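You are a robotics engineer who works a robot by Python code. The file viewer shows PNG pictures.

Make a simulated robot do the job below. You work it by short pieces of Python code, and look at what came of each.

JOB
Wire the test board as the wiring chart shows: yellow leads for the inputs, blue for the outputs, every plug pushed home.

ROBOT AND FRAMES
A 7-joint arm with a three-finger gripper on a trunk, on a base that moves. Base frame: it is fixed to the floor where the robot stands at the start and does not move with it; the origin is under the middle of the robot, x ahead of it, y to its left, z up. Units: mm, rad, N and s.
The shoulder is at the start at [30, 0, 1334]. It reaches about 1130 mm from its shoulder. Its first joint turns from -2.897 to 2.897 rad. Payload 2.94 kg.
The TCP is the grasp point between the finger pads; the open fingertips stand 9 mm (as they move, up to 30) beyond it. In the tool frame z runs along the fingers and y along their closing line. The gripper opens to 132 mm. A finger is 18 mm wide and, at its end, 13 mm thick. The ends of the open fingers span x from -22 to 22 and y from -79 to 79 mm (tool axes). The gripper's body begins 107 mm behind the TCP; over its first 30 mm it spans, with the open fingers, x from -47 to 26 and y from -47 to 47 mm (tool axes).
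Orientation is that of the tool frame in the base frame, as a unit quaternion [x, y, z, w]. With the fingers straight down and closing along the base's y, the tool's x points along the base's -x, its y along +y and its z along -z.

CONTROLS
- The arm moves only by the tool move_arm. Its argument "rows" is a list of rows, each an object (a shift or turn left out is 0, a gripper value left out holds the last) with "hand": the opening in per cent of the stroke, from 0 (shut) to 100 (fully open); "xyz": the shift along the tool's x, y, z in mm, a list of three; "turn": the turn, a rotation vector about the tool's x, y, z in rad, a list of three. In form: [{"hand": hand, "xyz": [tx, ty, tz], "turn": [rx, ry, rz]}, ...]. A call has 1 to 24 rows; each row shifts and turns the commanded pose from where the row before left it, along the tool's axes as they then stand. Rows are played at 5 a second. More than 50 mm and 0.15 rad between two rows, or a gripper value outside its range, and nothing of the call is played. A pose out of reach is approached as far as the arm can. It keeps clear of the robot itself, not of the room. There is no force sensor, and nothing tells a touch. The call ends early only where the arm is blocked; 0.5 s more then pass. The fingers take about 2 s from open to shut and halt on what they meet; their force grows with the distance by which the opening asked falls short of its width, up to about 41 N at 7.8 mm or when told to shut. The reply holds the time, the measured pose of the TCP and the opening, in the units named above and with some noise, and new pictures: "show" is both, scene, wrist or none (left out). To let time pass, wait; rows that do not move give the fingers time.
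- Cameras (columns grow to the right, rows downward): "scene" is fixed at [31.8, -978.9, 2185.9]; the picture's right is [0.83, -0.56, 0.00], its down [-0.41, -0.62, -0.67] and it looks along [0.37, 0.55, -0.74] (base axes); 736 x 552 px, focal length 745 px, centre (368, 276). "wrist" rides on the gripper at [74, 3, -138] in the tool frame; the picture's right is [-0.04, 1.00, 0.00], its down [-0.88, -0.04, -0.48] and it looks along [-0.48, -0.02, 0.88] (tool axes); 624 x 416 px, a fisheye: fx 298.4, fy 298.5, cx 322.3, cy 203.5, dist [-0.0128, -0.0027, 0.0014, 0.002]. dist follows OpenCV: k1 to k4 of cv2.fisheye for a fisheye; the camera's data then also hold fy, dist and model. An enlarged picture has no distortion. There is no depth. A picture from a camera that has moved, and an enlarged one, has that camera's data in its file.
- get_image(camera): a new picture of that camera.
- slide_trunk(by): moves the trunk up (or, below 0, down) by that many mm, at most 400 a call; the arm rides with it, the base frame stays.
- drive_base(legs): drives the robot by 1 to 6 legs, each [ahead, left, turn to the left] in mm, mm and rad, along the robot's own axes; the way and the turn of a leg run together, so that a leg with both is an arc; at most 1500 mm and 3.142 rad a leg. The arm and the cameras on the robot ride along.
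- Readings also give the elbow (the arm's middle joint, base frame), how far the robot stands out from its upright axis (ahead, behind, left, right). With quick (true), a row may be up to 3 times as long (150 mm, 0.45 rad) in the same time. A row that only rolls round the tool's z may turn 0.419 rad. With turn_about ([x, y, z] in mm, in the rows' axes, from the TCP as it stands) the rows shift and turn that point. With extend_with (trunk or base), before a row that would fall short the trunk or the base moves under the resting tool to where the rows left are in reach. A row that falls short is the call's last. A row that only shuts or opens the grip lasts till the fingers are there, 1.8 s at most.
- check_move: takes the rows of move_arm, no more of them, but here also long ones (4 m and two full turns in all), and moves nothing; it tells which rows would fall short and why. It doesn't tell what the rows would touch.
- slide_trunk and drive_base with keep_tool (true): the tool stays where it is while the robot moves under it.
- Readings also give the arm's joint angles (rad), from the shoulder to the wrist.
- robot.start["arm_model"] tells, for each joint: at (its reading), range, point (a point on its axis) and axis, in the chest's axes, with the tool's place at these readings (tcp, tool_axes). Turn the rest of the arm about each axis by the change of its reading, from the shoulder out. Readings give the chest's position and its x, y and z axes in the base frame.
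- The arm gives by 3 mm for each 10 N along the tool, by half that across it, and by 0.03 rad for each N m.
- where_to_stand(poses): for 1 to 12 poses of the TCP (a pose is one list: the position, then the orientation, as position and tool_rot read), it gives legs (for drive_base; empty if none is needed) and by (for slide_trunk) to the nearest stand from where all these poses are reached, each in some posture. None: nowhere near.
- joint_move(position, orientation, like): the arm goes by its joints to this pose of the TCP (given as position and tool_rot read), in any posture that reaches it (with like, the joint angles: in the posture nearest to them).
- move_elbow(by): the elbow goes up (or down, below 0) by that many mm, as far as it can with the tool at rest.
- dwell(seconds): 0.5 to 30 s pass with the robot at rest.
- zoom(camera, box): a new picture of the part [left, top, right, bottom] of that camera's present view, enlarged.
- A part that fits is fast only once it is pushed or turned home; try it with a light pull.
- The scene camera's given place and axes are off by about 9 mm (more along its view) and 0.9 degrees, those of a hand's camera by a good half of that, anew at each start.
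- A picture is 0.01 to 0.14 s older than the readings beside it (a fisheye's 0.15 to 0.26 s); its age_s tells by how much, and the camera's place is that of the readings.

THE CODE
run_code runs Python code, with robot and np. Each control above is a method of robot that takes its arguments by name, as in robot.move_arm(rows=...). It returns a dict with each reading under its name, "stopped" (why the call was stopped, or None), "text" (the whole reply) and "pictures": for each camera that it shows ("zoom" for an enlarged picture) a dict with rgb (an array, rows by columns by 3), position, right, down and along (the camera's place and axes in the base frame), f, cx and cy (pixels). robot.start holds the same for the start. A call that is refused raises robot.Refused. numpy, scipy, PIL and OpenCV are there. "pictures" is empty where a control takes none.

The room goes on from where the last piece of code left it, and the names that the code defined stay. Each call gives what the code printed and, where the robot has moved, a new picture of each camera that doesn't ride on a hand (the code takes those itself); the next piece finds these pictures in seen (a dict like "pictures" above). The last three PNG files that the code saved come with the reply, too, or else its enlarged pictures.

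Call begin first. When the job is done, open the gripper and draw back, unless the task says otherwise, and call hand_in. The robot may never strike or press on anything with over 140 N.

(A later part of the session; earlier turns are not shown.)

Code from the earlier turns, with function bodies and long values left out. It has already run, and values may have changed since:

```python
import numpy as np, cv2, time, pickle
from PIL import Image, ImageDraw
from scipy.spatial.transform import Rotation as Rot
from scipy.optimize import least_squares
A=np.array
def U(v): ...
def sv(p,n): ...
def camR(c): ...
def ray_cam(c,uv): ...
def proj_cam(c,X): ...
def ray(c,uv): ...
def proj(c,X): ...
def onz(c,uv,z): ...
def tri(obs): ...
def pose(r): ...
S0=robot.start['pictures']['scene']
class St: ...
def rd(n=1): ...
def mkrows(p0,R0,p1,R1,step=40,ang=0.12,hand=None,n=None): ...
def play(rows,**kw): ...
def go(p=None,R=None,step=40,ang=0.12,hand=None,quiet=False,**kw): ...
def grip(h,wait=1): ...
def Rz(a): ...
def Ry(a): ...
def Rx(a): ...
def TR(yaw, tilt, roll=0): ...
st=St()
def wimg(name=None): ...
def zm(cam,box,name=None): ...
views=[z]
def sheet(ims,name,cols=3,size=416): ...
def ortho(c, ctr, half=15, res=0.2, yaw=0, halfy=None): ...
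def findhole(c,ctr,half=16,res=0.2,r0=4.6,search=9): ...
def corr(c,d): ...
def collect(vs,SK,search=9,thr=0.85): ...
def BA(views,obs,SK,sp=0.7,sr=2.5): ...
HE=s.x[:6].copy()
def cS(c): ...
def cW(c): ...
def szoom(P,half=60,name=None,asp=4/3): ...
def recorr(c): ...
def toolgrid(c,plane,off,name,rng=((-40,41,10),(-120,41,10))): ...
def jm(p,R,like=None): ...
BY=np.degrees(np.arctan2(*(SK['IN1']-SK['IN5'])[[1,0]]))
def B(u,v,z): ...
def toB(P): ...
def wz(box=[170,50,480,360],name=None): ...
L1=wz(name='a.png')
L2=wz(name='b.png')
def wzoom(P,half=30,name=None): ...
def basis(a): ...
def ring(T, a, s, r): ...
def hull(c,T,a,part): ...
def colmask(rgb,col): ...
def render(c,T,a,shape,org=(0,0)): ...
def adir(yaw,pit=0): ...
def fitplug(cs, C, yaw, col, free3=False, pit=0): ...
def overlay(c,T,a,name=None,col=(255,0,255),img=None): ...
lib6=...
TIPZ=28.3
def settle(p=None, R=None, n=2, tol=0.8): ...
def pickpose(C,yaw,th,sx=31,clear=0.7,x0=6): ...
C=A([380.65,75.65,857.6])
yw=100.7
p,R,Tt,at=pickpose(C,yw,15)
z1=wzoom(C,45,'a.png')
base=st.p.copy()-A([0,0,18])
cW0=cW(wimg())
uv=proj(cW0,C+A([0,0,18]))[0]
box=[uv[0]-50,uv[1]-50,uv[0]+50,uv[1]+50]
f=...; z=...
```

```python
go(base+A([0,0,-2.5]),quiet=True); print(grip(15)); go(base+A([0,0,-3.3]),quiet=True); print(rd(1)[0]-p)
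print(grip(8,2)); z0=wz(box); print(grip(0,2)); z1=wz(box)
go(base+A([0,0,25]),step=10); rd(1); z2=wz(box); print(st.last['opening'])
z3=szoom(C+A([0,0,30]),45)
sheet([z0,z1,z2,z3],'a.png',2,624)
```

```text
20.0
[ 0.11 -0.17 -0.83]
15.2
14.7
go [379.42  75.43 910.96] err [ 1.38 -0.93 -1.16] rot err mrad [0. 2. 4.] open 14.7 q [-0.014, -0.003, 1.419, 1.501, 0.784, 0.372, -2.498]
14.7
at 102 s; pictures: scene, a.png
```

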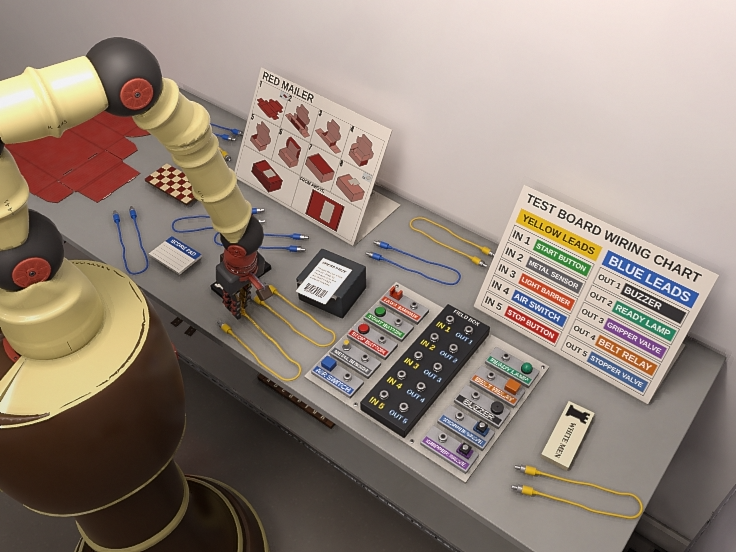

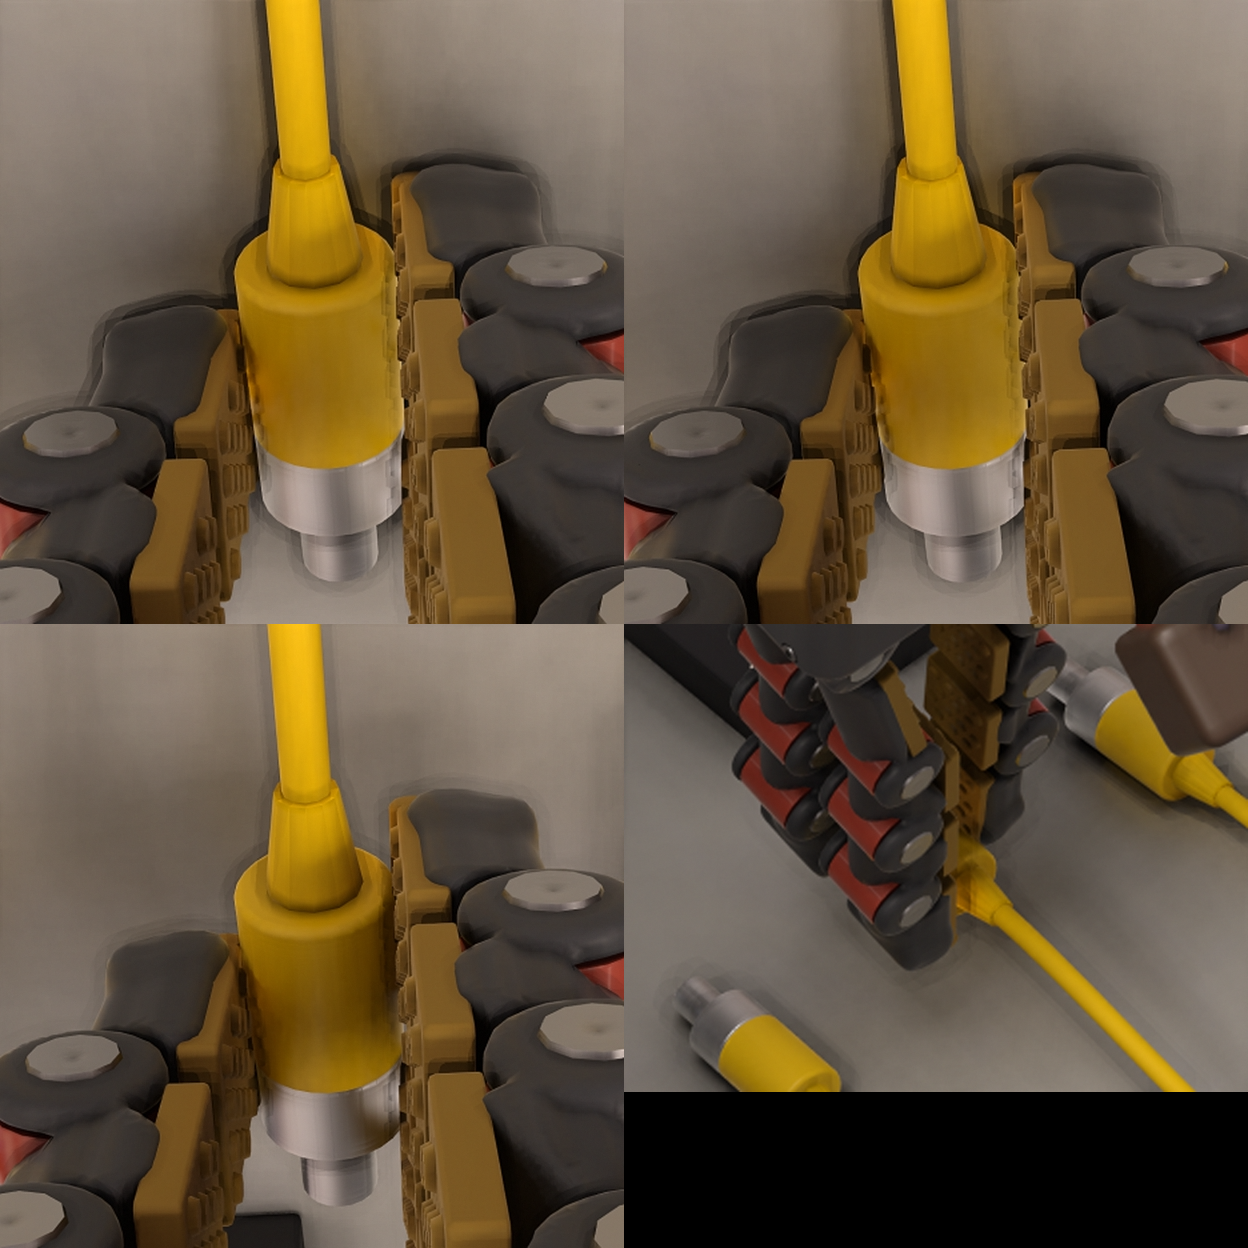

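```python
go(B(-130,380,1020),step=20); rd(2)
a1=szoom(B(-130,320,930),170)
go(B(-130,300,1020),TR(BY+90,-40),step=20); rd(2)
a2=szoom(B(-130,320,930),170)
c=wimg()
sheet([a1,a2,c],'a.png',2,736)
```

```text
go [ 391.29   43.2  1020.  ] err [ 0.71 -0.1  -0.1 ] rot err mrad [2. 1. 1.] open 14.7 q [0.07, -0.157, 1.185, 1.728, 0.539, 0.513, -2.318]
go [ 416.57  -32.71 1020.  ] err [ 0.83  0.91 -1.8 ] rot err mrad [ 3. -1. -2.] open 14.7 q [-0.372, -0.274, 1.499, 1.545, -1.127, 0.787, -0.525]
at 110 s; pictures: scene, a.png
```

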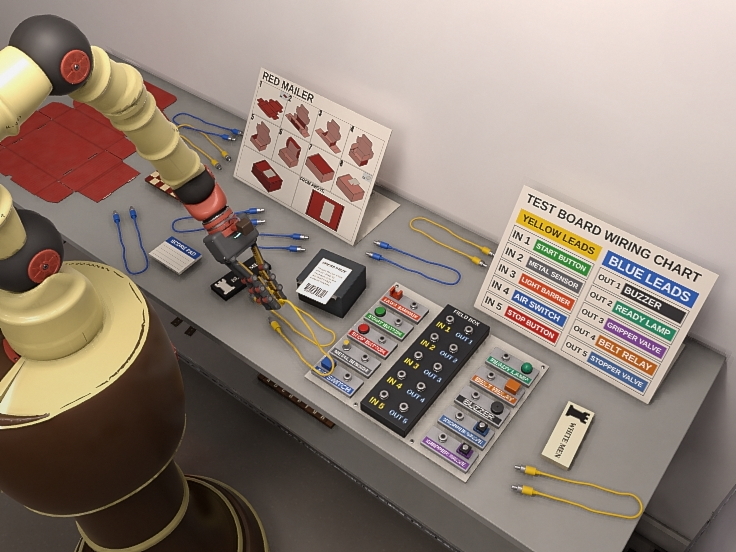

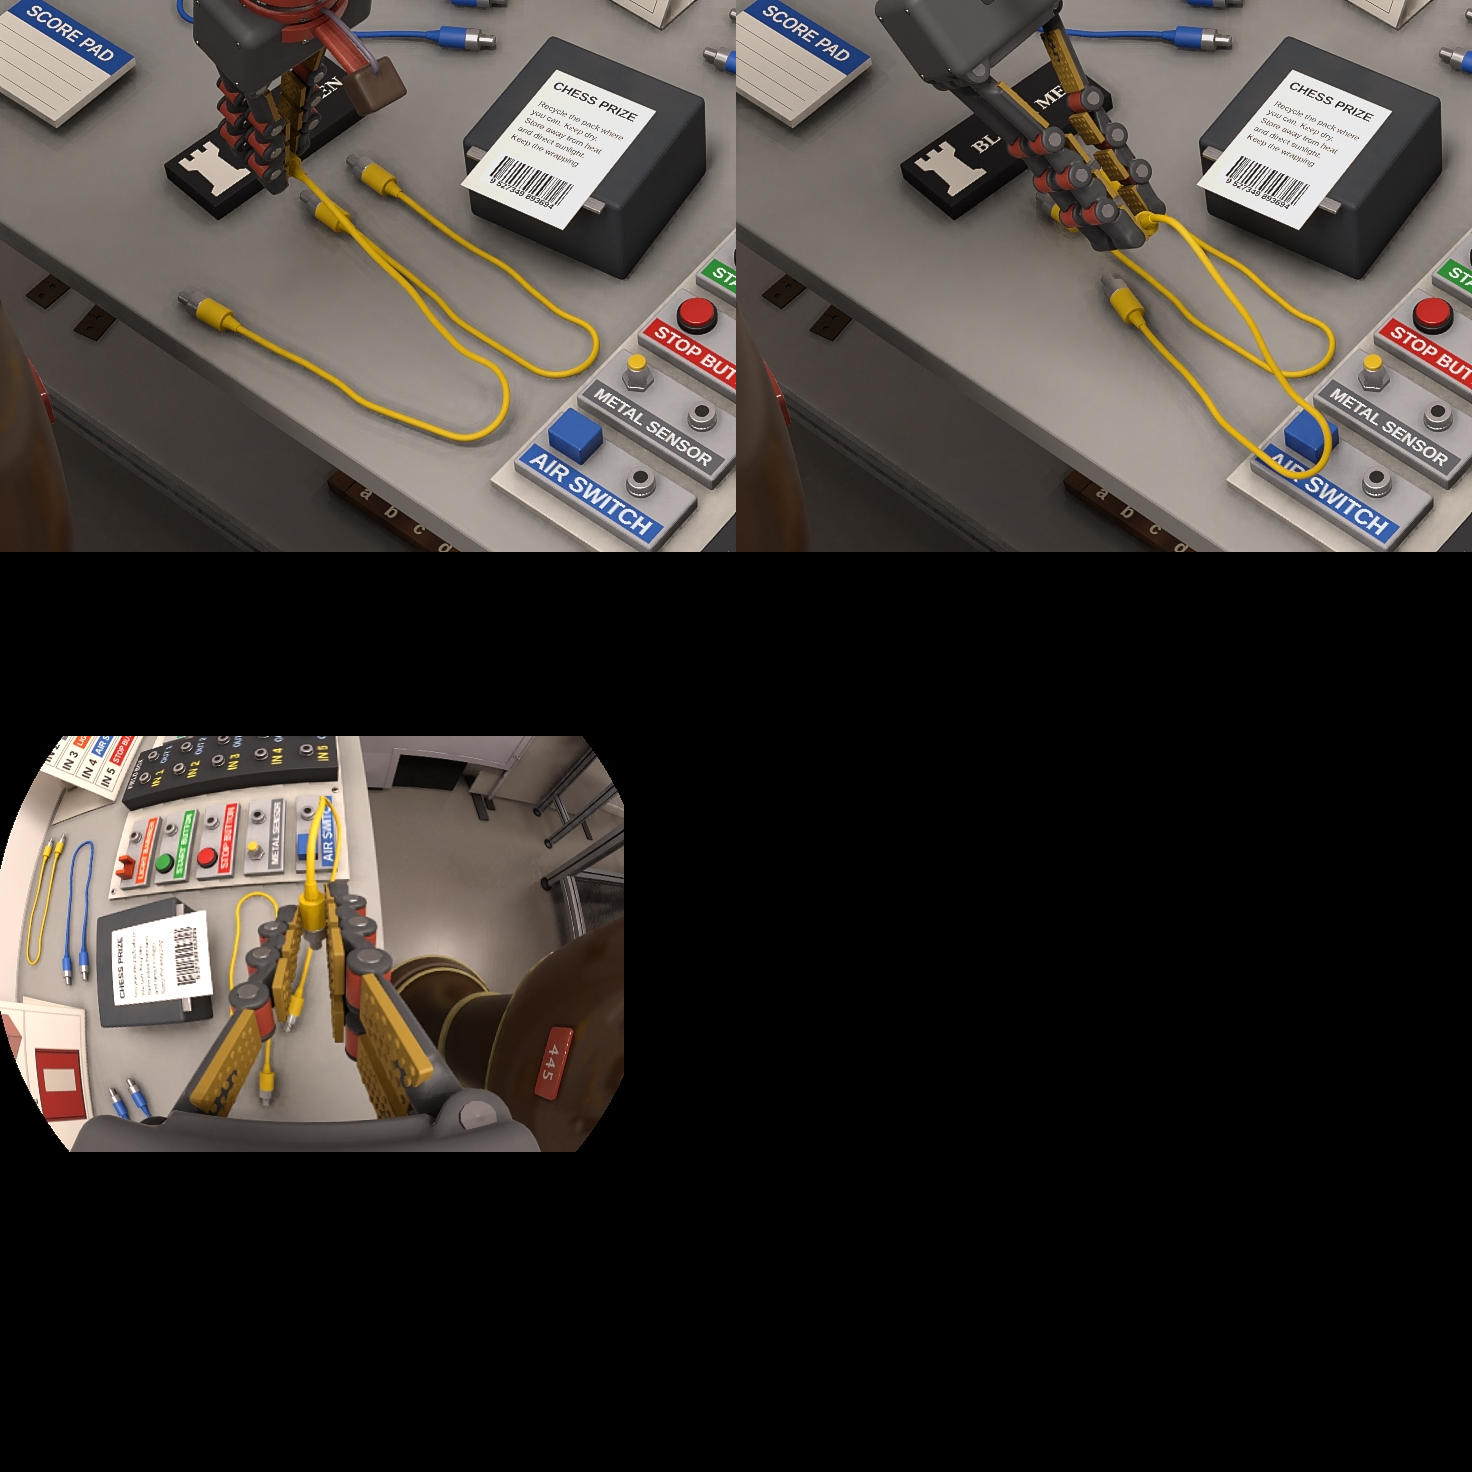

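```python
go(B(-130,300,1060),TR(BY+90,-75),step=20); rd(3)
a1=szoom(B(-130,260,1000),170)
c1=wimg()
go(B(-130,300,1200),step=20); rd(3)
a2=szoom(B(-130,260,1100),170)
c2=wimg()
def sheet(ims,name,cols=3,size=416):
    Is=[]
    for im in ims:
        I=Image.fromarray(im['rgb'] if isinstance(im,dict) else im); I.thumbnail((size,size),Image.LANCZOS); Is.append(I)
    rows=[Is[i:i+cols] for i in range(0,len(Is),cols)]
    S=Image.new('RGB',(max(sum(I.width for I in r) for r in rows),sum(max(I.height for I in r) for r in rows))); y=0
    for r in rows:
        x=0
        for I in r: S.paste(I,(x,y)); x+=I.width
        y+=max(I.height for I in r)
    S.save(name)
sheet([a1,a2,c1,c2],'a.png',2,624)
```

```text
go [ 416.57  -32.71 1060.  ] err [ 0.73 -0.79 -0.9 ] rot err mrad [-7. -2. -1.] open 14.7 q [-0.609, 0.086, 1.529, 1.319, -1.237, 1.377, -0.201]
go [ 416.57  -32.71 1200.  ] err [-0.77  0.21 -0.2 ] rot err mrad [-4. -1. -0.] open 14.7 q [-0.611, -0.234, 1.379, 1.597, -1.206, 1.442, -0.384]
at 119 s; pictures: scene, a.png
```

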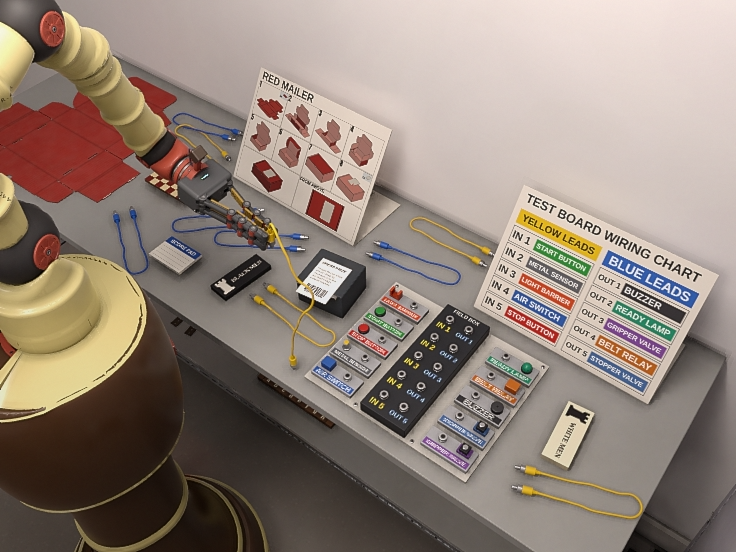

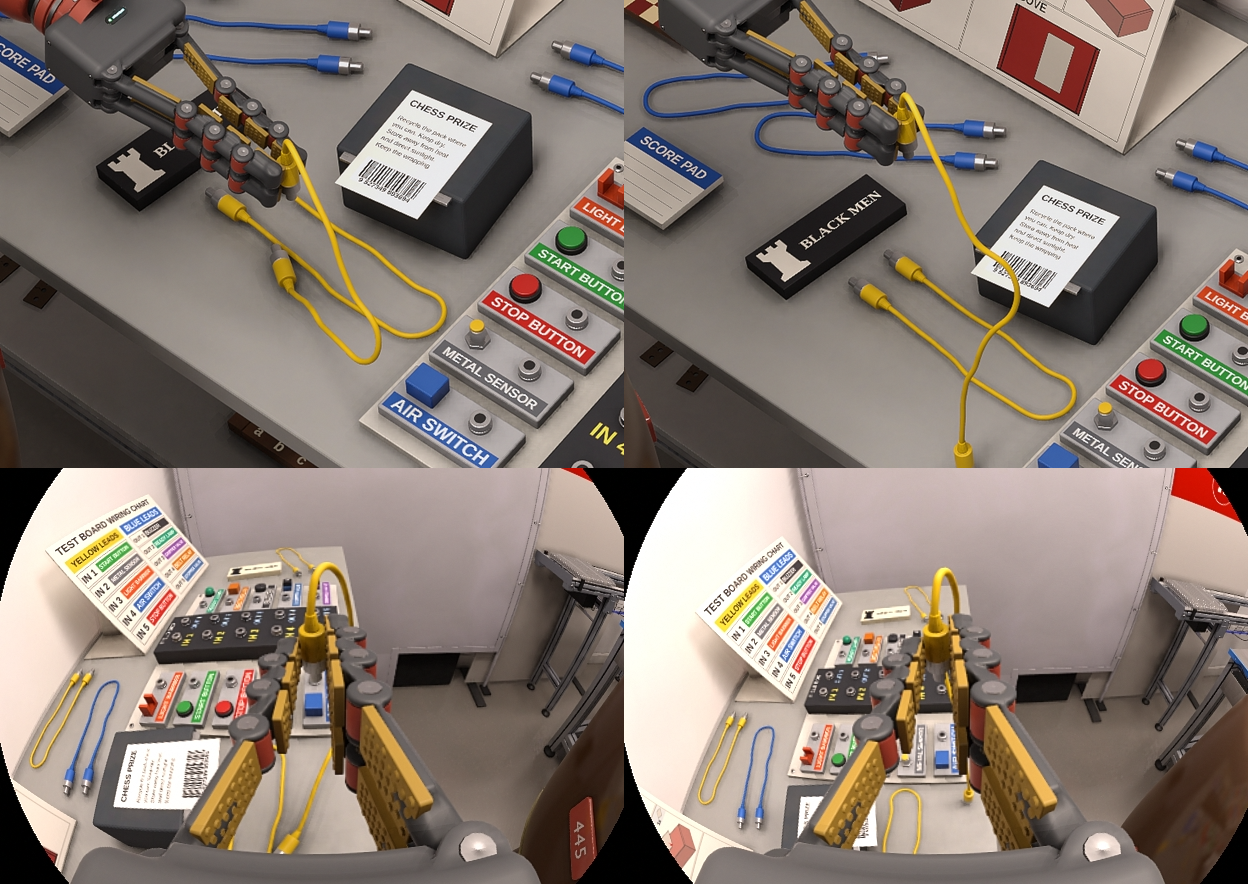

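```python
def bmap(c,u0,u1,v0,v1,z=850,res=0.5,name=None,grid=50):
    im,X=ortho(c,B((u0+u1)/2,(v0+v1)/2,z),(v1-v0)/2,res,BY,(u1-u0)/2)
    I=Image.fromarray(im); D=ImageDraw.Draw(I)
    if grid:
        for u in range(int(np.ceil(u0/grid))*grid,int(u1)+1,grid):
            y=(u1-u)/res; D.line([0,y,8,y],fill=(255,0,0)); D.text((10,y-5),str(u),fill=(255,0,0))
            for v in range(int(np.ceil(v0/grid))*grid,int(v1)+1,grid):
                x=(v1-v)/res; D.line([x-2,y,x+2,y],fill=(0,255,255)); D.line([x,y-2,x,y+2],fill=(0,255,255))
        for v in range(int(np.ceil(v0/grid))*grid,int(v1)+1,grid):
            x=(v1-v)/res; D.line([x,0,x,8],fill=(255,0,0)); D.text((x-8,10),str(v),fill=(255,0,0))
    if name: I.save(name)
    return np.asarray(I)
V0=cW(views[0]); V1=cW(views[1])
m1=bmap(L2,-215,-165,240,400,res=0.15,grid=10); m2=bmap(L1,-215,-165,240,400,res=0.15,grid=10); m3=bmap(V1,-215,-135,-200,0,res=0.2,grid=10)
sheet([m1,m2,m3],'a.png',1,1100)
Sn=cS(S0); print(toB(onz(Sn,(294,360),870)),toB(A([0,0,0])))
bmap(V1,-200,170,-220,130,z=880,res=0.4,name='b.png')
```

```text
[-152.19  237.67  870.  ] [-514.9   462.62    0.  ]
at 119 s; pictures: a.png, b.png
```

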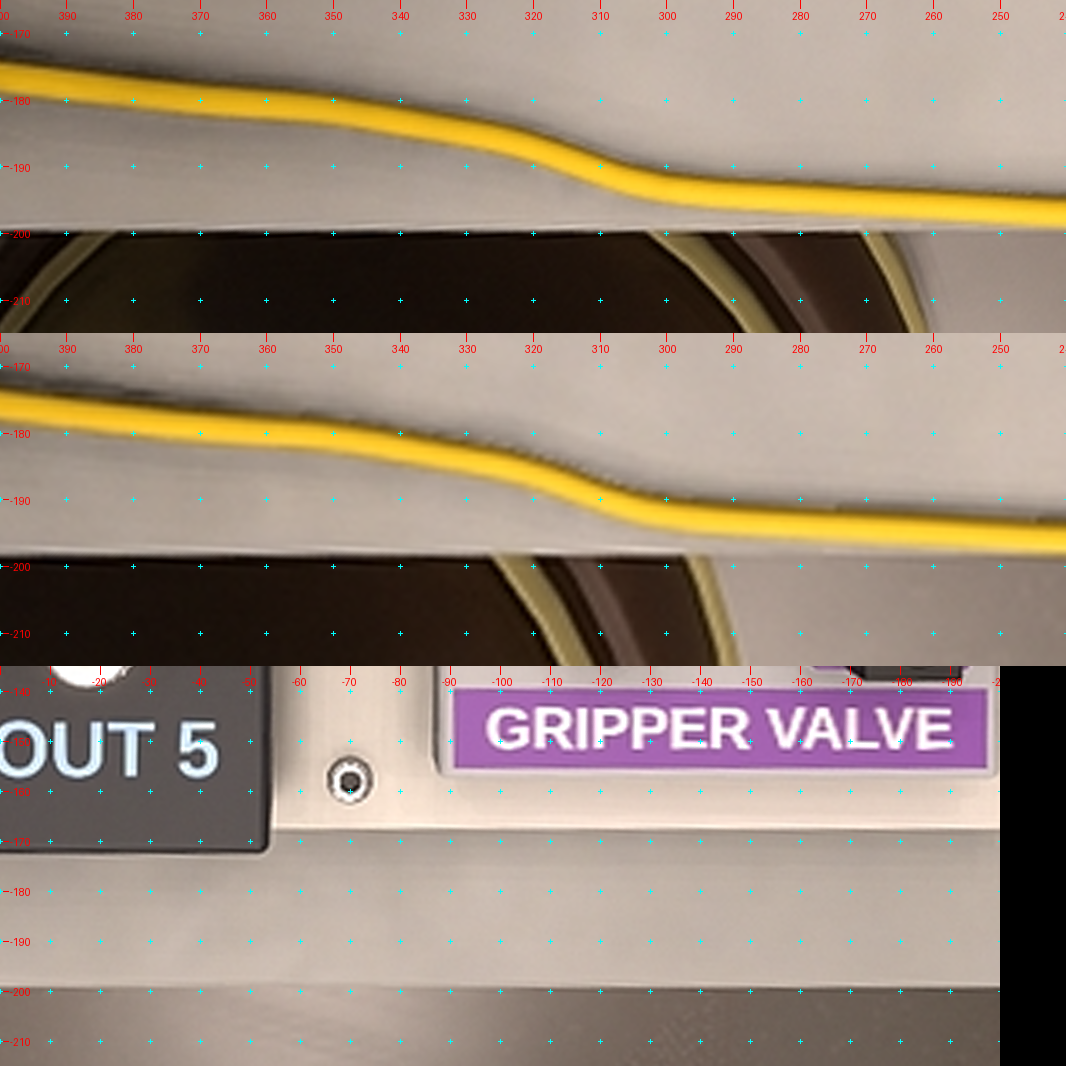

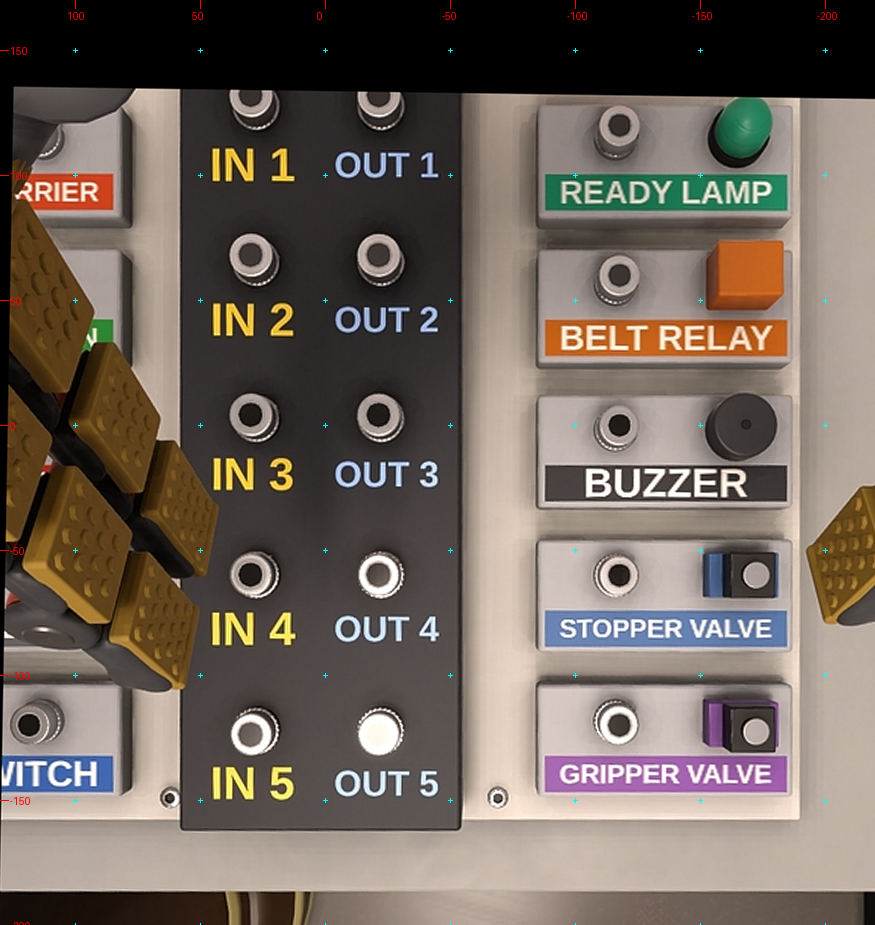

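```python
Tt=A([-23.94,0,33.0]); 
go(B(-120,310,1130),TR(BY+90,-45),step=15); go(B(-120,330,1020),TR(BY+90,-10),step=15); rd(2)
a1=szoom(B(-130,280,920),150)
go(B(-190,310,920),TR(BY+90,15),step=15); rd(2)
a2=szoom(B(-130,280,880),150); c=wimg()
sheet([a1,a2,c],'a.png',2,624)
```

```text
go [ 422.89  -20.06 1130.  ] err [ 0.51  0.26 -0.5 ] rot err mrad [1. 3. 0.] open 14.7 q [-0.445, -0.351, 1.302, 1.682, -1.031, 0.955, -0.628]
go [ 416.58   -1.08 1020.  ] err [-0.28 -0.82 -0.5 ] rot err mrad [-2.  1.  6.] open 14.7 q [-0.113, -0.106, 1.114, 1.778, -0.504, 0.36, -1.307]
go [356.48 -42.17 920.  ] err [-0.58  0.27  0.1 ] rot err mrad [-2. -1. -1.] open 14.7 q [0.304, 0.077, 1.281, 1.6, 0.578, 0.394, -2.754]
at 128 s; pictures: scene, a.png
```

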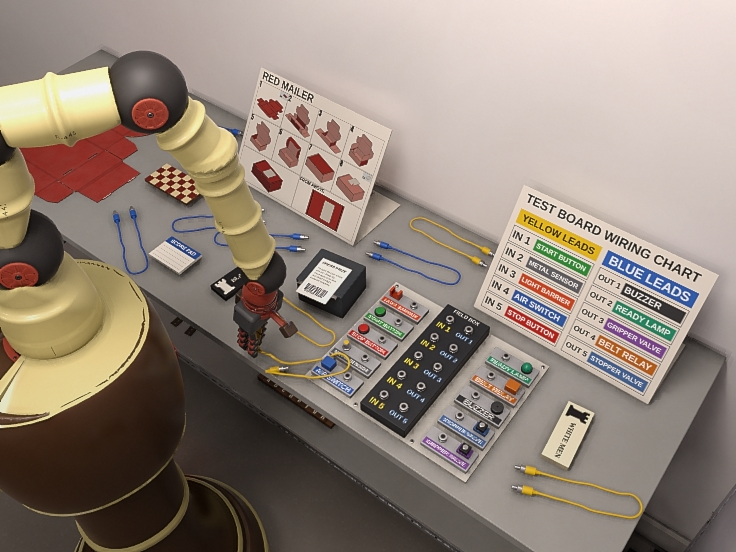

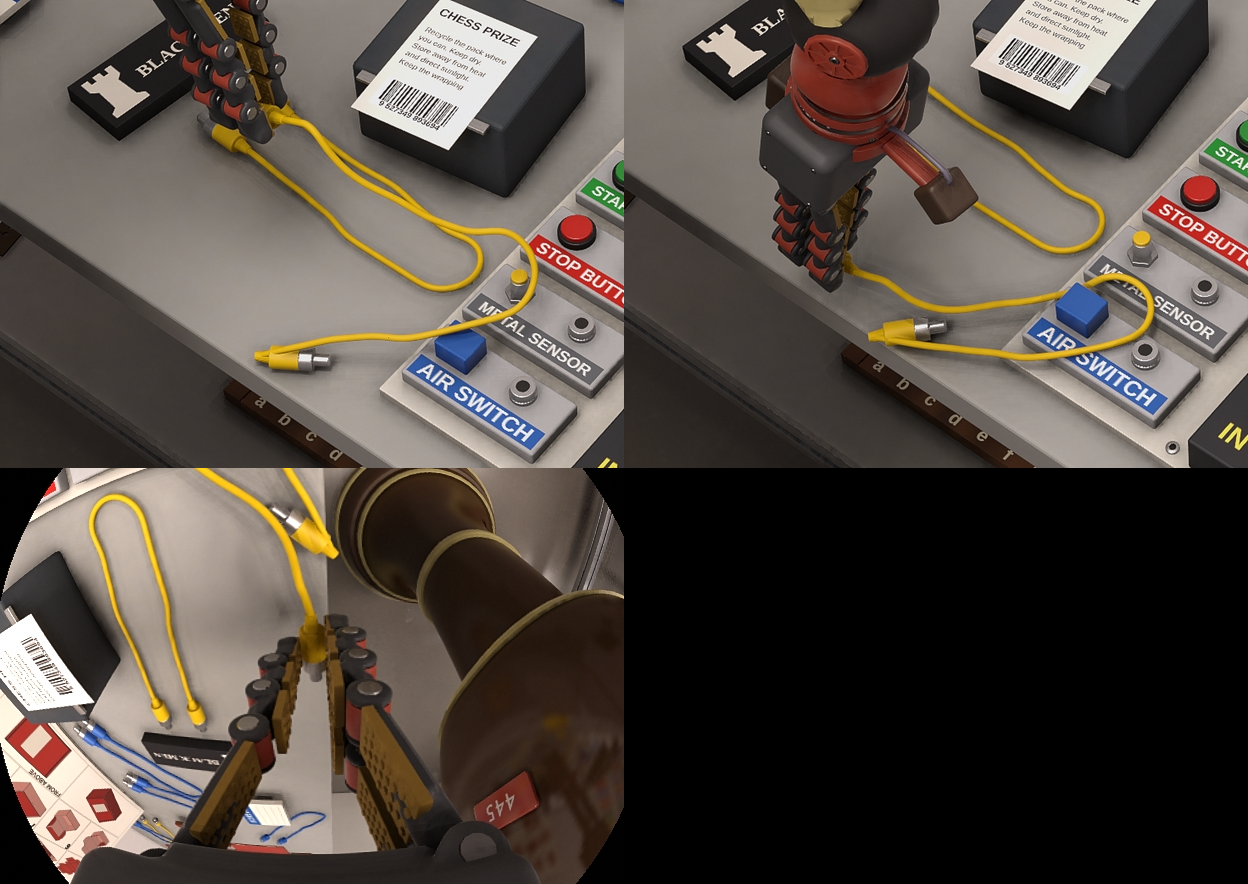

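```python
def basepose():
    x,y,h=st.last['robot x, y, heading']; return A([x,y,0]),h
def drive_to(u,v,hd=None,keep=False):
    P,h=basepose(); T=B(u,v,0); d=Rz(-np.degrees(h))@(T-P)
    legs=[[float(d[0]),float(d[1]),0.0]]
    if hd is not None and abs(np.radians(hd)-h)>0.02: legs.append([0.,0.,float(np.radians(hd)-h)])
    r=robot.drive_base(legs=legs,keep_tool=True) if keep else robot.drive_base(legs=legs)
    st.last=r
    if r['stopped']: print('STOPPED',r['stopped'])
    old=st.p.copy(); st.p,st.R,_=rd(2)
    print('base',toB(basepose()[0]),basepose()[1],'tool',toB(st.p),'moved',st.p-old,st.last['joint angles'])
    return r
r=drive_to(-545,130,BY,keep=True); print(r['text'])
def chk(p,R):
    rv=Rot.from_matrix(st.R.T@R).as_rotvec()
    r=robot.check_move(rows=mkrows(st.p,st.R,A(p,float),R,n=8)); print(r['text'])
chk(st.p,TR(BY+90,52))
```

```text
base [-546.32  137.18    0.  ] 0.314 tool [-190.54  310.84  919.9 ] moved [-0.78  0.62 -0.1 ] [-0.325, -0.07, 1.468, 1.536, 1.131, 0.278, -2.363]
clock: 137.4
position: [356.2, -42.2, 920.3]
tool_rot: [0.805, -0.579, -0.106, -0.077]
opening: 14.7
joint angles: [-0.325, -0.07, 1.47, 1.536, 1.131, 0.278, -2.363]
elbow: [275.7, -184.9, 1573.0]
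trunk travel left (down, up): [-419.0, 121.0]
robot x, y, heading: [73.0, -318.7, 0.315]
stands out: [417.0, 282.0, 275.0, 270.0]
chest position: [79.4, -319.0, 1354.2]
chest axes: [[0.9517, 0.3069, -0.0025], [-0.3069, 0.9517, -0.0018], [0.0019, 0.0025, 1.0]]
every row is in reach
at 138 s; pictures: scene
```

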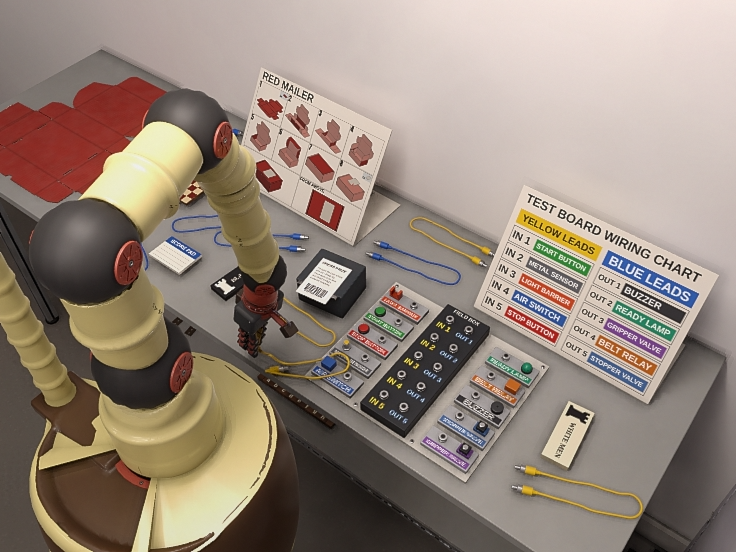

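```python
ref=[fitplug([L1,L2],A([x,y,857.5]),BY+88,'y') for x,y in ((437.66,99.69),(477.32,110.1))]
z=wz([150,60,460,370],'a.png')
for C_,y_,_,_ in ref: 
    f=fitplug([z],C_,y_,'y'); print(toB(C_),f[0]-C_,f[1]-y_,f[3])
HB=[270,135,360,225]
def held(z,Tt,at,col='y'):
    return z['tp']+z['tR']@Tt, z['tR']@at
# exact camera-in-tool (mean over many poses)
allv=views+[dict(v) for v in []]
CT=np.mean([v['tR'].T@(v['position']-v['tp']) for v in views],0); CR=Rot.from_matrix([v['tR'].T@camR(v) for v in views]).mean().as_matrix()
CTt=CT+CR@HE[:3]; CRt=CR@Rot.from_rotvec(HE[3:]/1000).as_matrix(); print(CT,CTt,CRt)
def intool(z):
    c=dict(z); c['position']=CTt; c['right'],c['down'],c['along']=CRt.T; return c
zh=wz(HB); zt=intool(zh)
sheet([overlay(zt,Tt,at),bmap(z,-230,-130,240,400,res=0.25,grid=10)],'b.png',2,640)
```

```text
[-68.42 418.19 857.5 ] [-0.03  1.69  0.  ] 0.11068650947372305 -462.8969938858695
[-26.75 415.05 857.5 ] [0.2  1.67 0.  ] 0.19361735379735023 -573.5037969214778
[  74.42    3.89 -137.99] [  72.72    7.64 -133.93] [[-0.03 -0.88 -0.48]
 [ 1.   -0.03 -0.01]
 [-0.   -0.48  0.88]]
at 138 s; pictures: a.png, b.png
```

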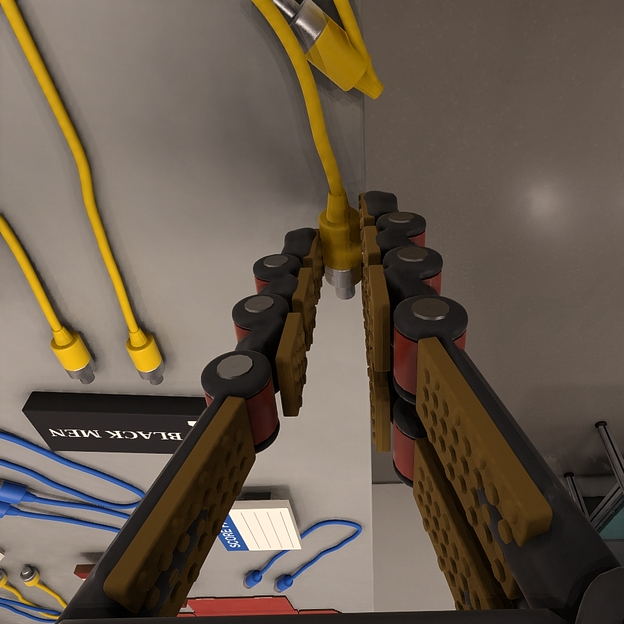

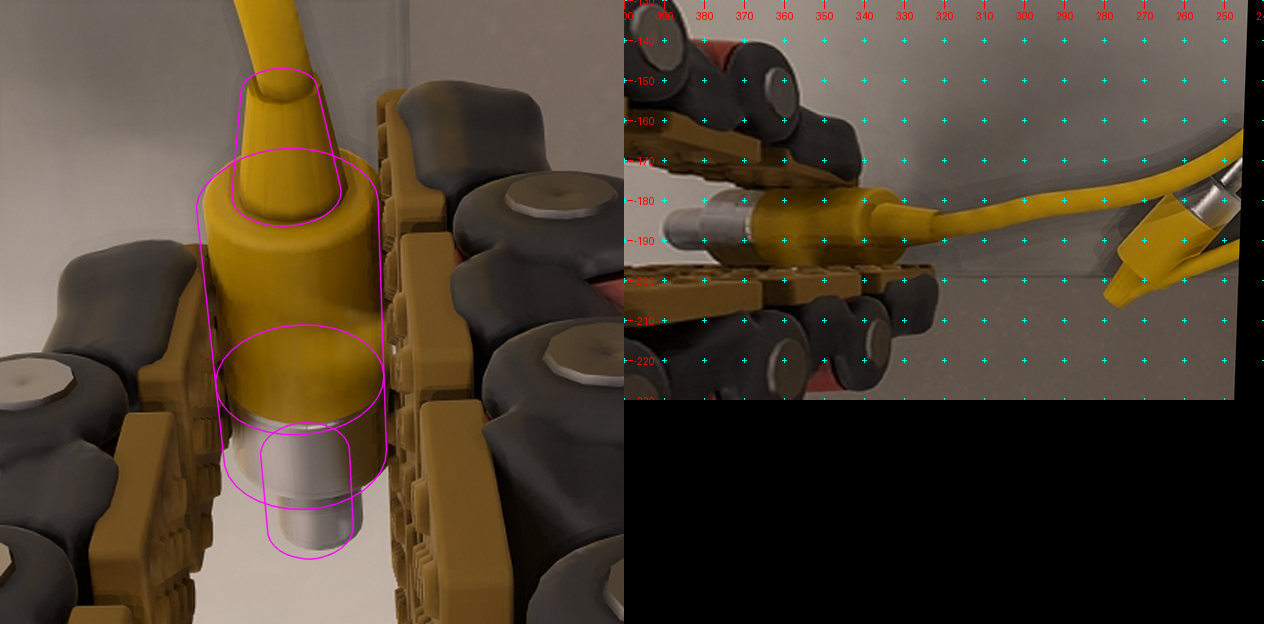

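```python
Q=A([6,0.7,25.3])
def at_pt(P,R,q): return A(P,float)-R@q
Pst=B(-195,360,857.5); R15=TR(BY+90,15)
go(at_pt(Pst+A([0,0,25]),R15,Q),R15,step=15)
print(settle(at_pt(Pst+A([0,0,6]),R15,Q),R15))
off=st.p-at_pt(Pst+A([0,0,6]),R15,Q); Roff=st.R@R15.T; print(off)
z=wz([220,90,420,290]); 
sheet([z,bmap(z,-230,-160,310,410,res=0.2,grid=10,z=850),szoom(Pst,45)],'a.png',3,500)
print(toB(st.last['position']))
```

```text
go [336.84   3.19 908.49] err [-0.44 -2.19 -0.79] rot err mrad [-3. -3.  0.] open 14.7 q [-0.459, -0.024, 1.48, 1.468, 1.183, 0.255, -2.281]
[ 0.46  0.11 -0.09]
[-0.96  1.89  1.09]
[-193.83  359.2   889.4 ]
at 146 s; pictures: scene, a.png
```

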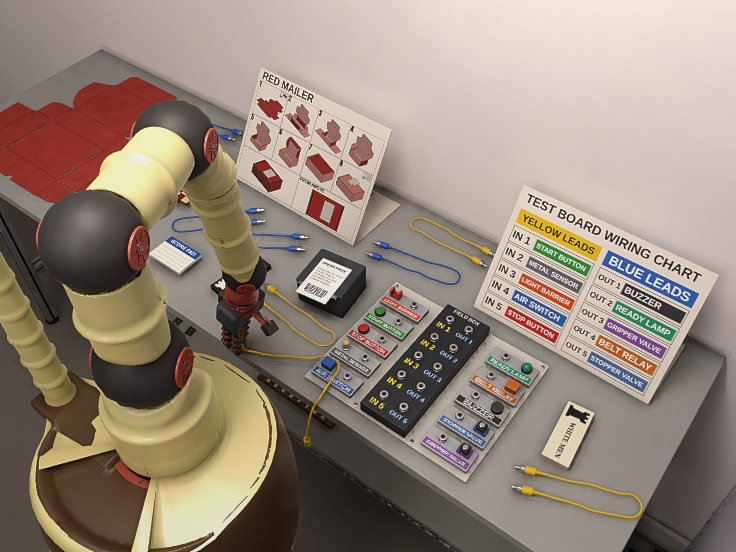

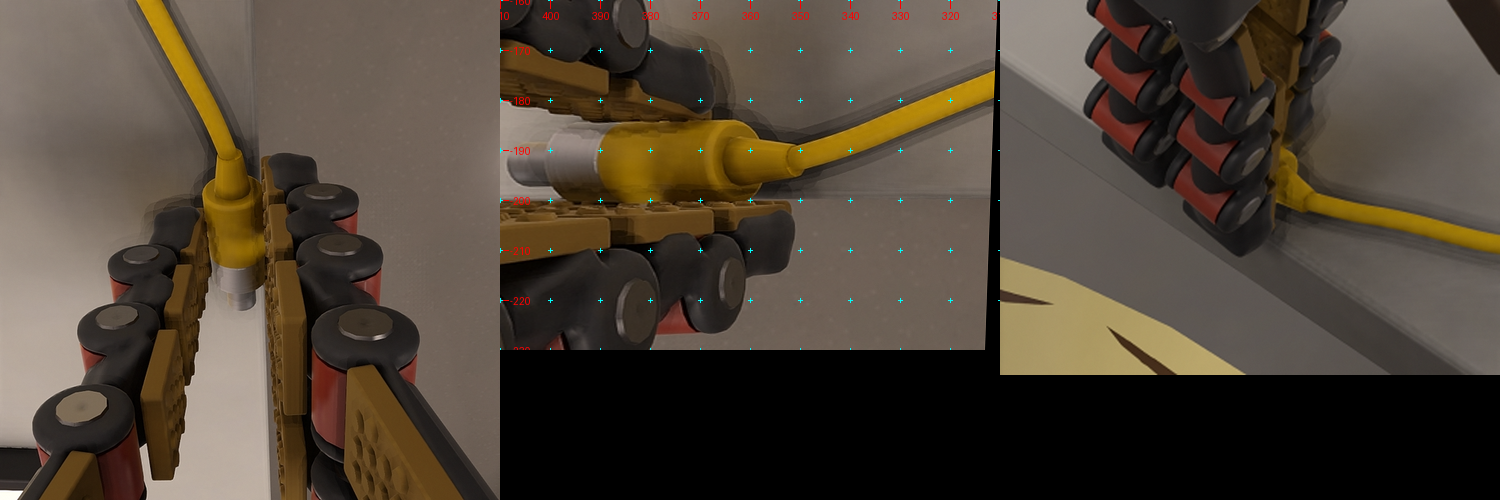

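```python
off=off+Rz(BY)@A([-1.0,0,0])
go(at_pt(Pst+A([0,0,-0.3]),R15,Q)+off,quiet=True); print(toB(rd(1)[0]))
print(grip(10.5,2))
i0=wz(HB)
def pivot_rows(P0,t0,P1,t1,yaw,n,off,Roff):
    rows=[]; p,R=st.p.copy(),st.R.copy()
    for i in range(1,n+1):
        f=i/n; Rn=TR(yaw,t0+(t1-t0)*f); pn=at_pt(P0+(P1-P0)*f,Rn,Q)+off; Rn=Roff@Rn
        rows+=mkrows(p,R,pn,Rn,n=1); p,R=pn,Rn
    return rows
r=play(pivot_rows(Pst+A([0,0,-0.3]),15,Pst+A([0,0,-2]),33,BY+90,10,off,Roff)); pm,Rm,o=rd(1); print(toB(pm+Rm@Q),o,st.last['joint angles'])
i1=wz(HB); s1_=szoom(Pst,45)
sheet([i0,i1,s1_],'a.png',3,500)
```

```text
[-194.94  359.36  883.7 ]
16.0
[-196.55  360.35  855.6 ] 15.3 [-0.232, 0.012, 1.686, 1.29, 1.559, 0.56, -2.859]
at 153 s; pictures: scene, a.png
```

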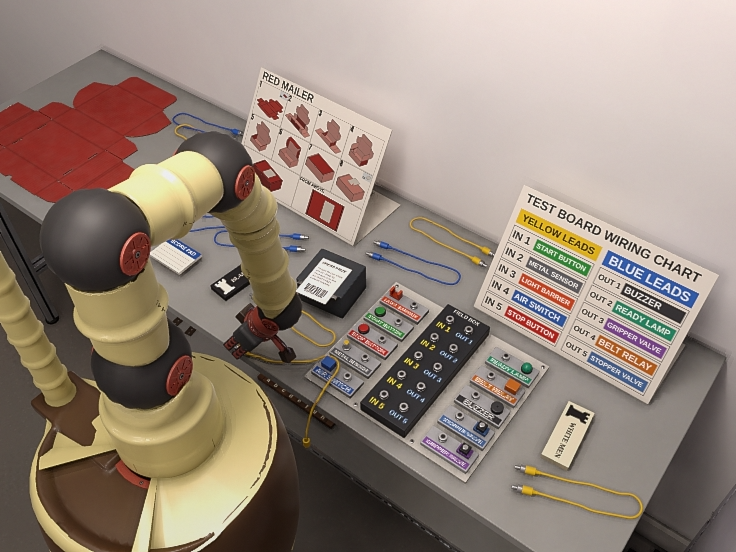

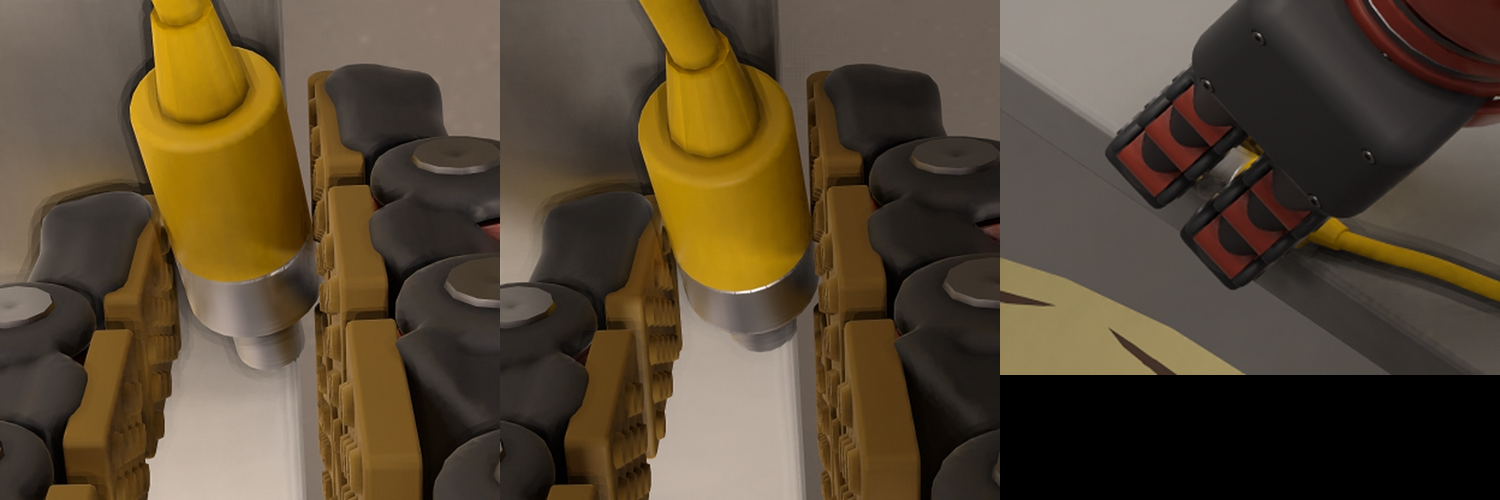

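```python
M=robot.start['arm_model']
def fk(q):
    R=np.eye(3); t=np.zeros(3)
    for i in range(7):
        Ri=Rot.from_rotvec(A(M['axis'][i])*(q[i]-M['at'][i])).as_matrix(); pi=A(M['point'][i])
        t=t+R@(pi-Ri@pi); R=R@Ri
    return R@A(M['tcp'])+t, R@A(M['tool_axes']).T
def chest(r=None):
    r=r or st.last; return A(r['chest position']),A(r['chest axes']).T
cp,cR=chest(); p_,R_=fk(st.last['joint angles']); print(cp+cR@p_-A(st.last['position']), np.abs(cR@R_-pose(st.last)[1]).max())
lo,hi=A(M['range']).T
def ik(p,R,q0,cp=None,cR=None):
    if cp is None: cp,cR=chest()
    q0=np.clip(A(q0,float),lo+1e-3,hi-1e-3)
    def f(q):
        p_,R_=fk(q); return np.concatenate([cp+cR@p_-p,300*Rot.from_matrix(cR@R_@R.T).as_rotvec(),2*(q-q0)*A([0,1,1,1,0,0,0])])
    s=least_squares(f,q0,bounds=(lo,hi)); return s.x,np.linalg.norm(s.fun[:6])
q=st.last['joint angles']
for t in (40,45,50):
    R=TR(BY+90,t); q,e=ik(at_pt(Pst,R,Q),R,q); print(t,q,e)
rows=pivot_rows(Pst+A([0,0,-2]),33,Pst+A([0,0,-3.4]),50,BY+90,10,off,Roff)
print(robot.check_move(rows=rows)['text'])
```

```text
[-2.55  0.53  3.65] 0.004505639382173479
40 [-0.13  0.12  1.66  1.26  1.57  0.69 -2.97] 0.0024430811551917854
45 [-0.08  0.18  1.66  1.21  1.54  0.79 -3.  ] 2.532713167844287
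50 [-0.02  0.25  1.66  1.15  1.49  0.88 -3.  ] 7.781618485202275
every row is in reach
at 153 s; pictures: scene
```

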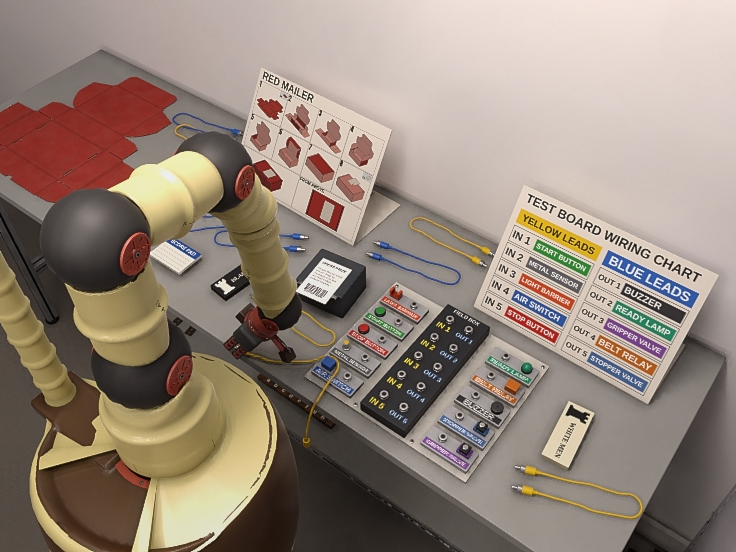

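```python
def chest_for(u,v,h=1334,hd=None):
    hd=BY if hd is None else hd
    return B(u,v,h)+Rz(hd)@A([6,-2,0]),Rz(hd)
def ikc(p,R,ch,q0=None):
    best=None
    d=ch[1].T@(p-268*R[:,2]-ch[0]); az=-np.arctan2(d[1],d[0])
    def f(q):
        p_,R_=fk(q); return np.concatenate([ch[0]+ch[1]@p_-p,300*Rot.from_matrix(ch[1]@R_@R.T).as_rotvec(),[3*(q[2]-0.6*q[3])]])
    out=[]
    for q5,q6,q7 in ([(0.5,0.7,-2),(-0.5,0.7,0),(0,0.7,2)] if q0 is None else [q0]):
        s=least_squares(f,[az,0.4,0.7,1.2,q5,q6,q7],bounds=(lo,hi)); out.append((round(np.linalg.norm(s.fun[:6]),1),s.x))
    out.sort(key=lambda o:(o[0]>1,o[1][5]<0,abs(o[1][4]))); return out[0]
for (u,v,h) in [(-620,50,1334),(-620,-50,1334),(-680,0,1250),(-620,0,1200)]:
    ch=chest_for(u,v,h); print(u,v,h)
    for nm,P,yaw,t in [('st15',Pst,90,15),('st50',Pst,90,50),('IN1',B(120,24,918),90,-40),('IN5',B(-120,24,918),90,-40),('OUT1',B(120,-24,918),-90,-40),('READY',B(120,-118,900),-90,-40),('LIGHT',B(120,118,900),90,-40),('stR',B(-195,-100,857),90,50)]:
        R=TR(BY+yaw,t); print('  ',nm,ikc(at_pt(P,R,Q),R,ch))
```

```text
-620 50 1334
   st15 (np.float64(0.0), array([-0.55,  0.47,  0.92,  1.53,  1.2 ,  0.24, -2.2 ]))
   st50 (np.float64(0.1), array([-0.22,  0.49,  1.24,  1.31,  1.7 ,  0.86, -3.  ]))
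   IN1 (np.float64(0.0), array([-0.23,  1.04,  0.51,  0.85, -0.78,  1.09, -0.84]))
   IN5 (np.float64(0.0), array([-0.34,  0.54,  0.87,  1.45, -0.96,  0.83, -0.37]))
   OUT1 (np.float64(0.0), array([0.36, 1.13, 0.45, 0.74, 0.7 , 1.21, 0.82]))
   READY (np.float64(0.0), array([0.47, 1.33, 0.33, 0.55, 0.63, 1.36, 0.83]))
   LIGHT (np.float64(0.0), array([-0.35,  1.17,  0.44,  0.73, -0.7 ,  1.2 , -0.82]))
   stR (np.float64(0.0), array([ 0.75,  0.84,  0.76,  1.27,  0.69,  1.07, -2.91]))
-620 -50 1334
   st15 (np.float64(0.0), array([-0.71,  0.57,  0.84,  1.4 ,  0.91,  0.25, -1.74]))
   st50 (np.float64(0.0), array([-0.45,  0.63,  1.03,  1.37,  1.93,  0.83, -3.  ]))
   IN1 (np.float64(0.0), array([-0.36,  1.14,  0.44,  0.74, -0.69,  1.21, -0.83]))
   IN5 (np.float64(0.0), array([-0.52,  0.61,  0.81,  1.36, -0.77,  0.92, -0.4 ]))
   OUT1 (np.float64(0.0), array([0.23, 1.04, 0.51, 0.85, 0.78, 1.09, 0.84]))
   READY (np.float64(0.0), array([0.35, 1.17, 0.44, 0.73, 0.71, 1.19, 0.82]))
   LIGHT (np.float64(0.0), array([-0.47,  1.34,  0.32,  0.54, -0.62,  1.36, -0.83]))
   stR (np.float64(0.0), array([ 0.6 ,  0.76,  0.84,  1.4 ,  0.88,  0.96, -2.99]))
-680 0 1250
   st15 (np.float64(0.0), array([-0.57,  0.4 ,  0.85,  1.42,  0.6 ,  0.4 , -1.55]))
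   st50 (np.float64(0.0), array([-0.3 ,  0.51,  0.9 ,  1.49,  1.66,  0.83, -2.83]))
   IN1 (np.float64(0.0), array([-0.28,  1.13,  0.38,  0.63, -0.69,  1.31, -1.01]))
   IN5 (np.float64(0.0), array([-0.39,  0.48,  0.8 ,  1.34, -0.78,  1.  , -0.59]))
   OUT1 (np.float64(0.0), array([0.28, 1.12, 0.38, 0.64, 0.7 , 1.31, 1.  ]))
   READY (np.float64(0.0), array([0.38, 1.32, 0.27, 0.44, 0.64, 1.45, 1.  ]))
   LIGHT (np.float64(0.0), array([-0.39,  1.33,  0.26,  0.43, -0.64,  1.46, -1.  ]))
   stR (np.float64(0.0), array([ 0.61,  0.65,  0.79,  1.32,  0.77,  1.13, -2.79]))
-620 0 1200
   st15 (np.float64(0.0), array([-0.63,  0.18,  0.93,  1.55,  0.58,  0.4 , -1.46]))
   st50 (np.float64(0.0), array([-0.34,  0.28,  0.99,  1.65,  1.72,  0.82, -2.85]))
   IN1 (np.float64(0.0), array([-0.3 ,  0.83,  0.53,  0.88, -0.7 ,  1.24, -0.92]))
   IN5 (np.float64(0.0), array([-0.43,  0.25,  0.89,  1.48, -0.75,  1.01, -0.57]))
   OUT1 (np.float64(0.0), array([0.3 , 0.82, 0.53, 0.89, 0.71, 1.24, 0.92]))
   READY (np.float64(0.0), array([0.41, 0.97, 0.46, 0.76, 0.65, 1.34, 0.88]))
   LIGHT (np.float64(0.0), array([-0.41,  0.97,  0.45,  0.75, -0.65,  1.35, -0.89]))
   stR (np.float64(0.0), array([ 0.68,  0.44,  0.88,  1.46,  0.72,  1.13, -2.83]))
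at 153 s; pictures: none, as the robot has not moved
```

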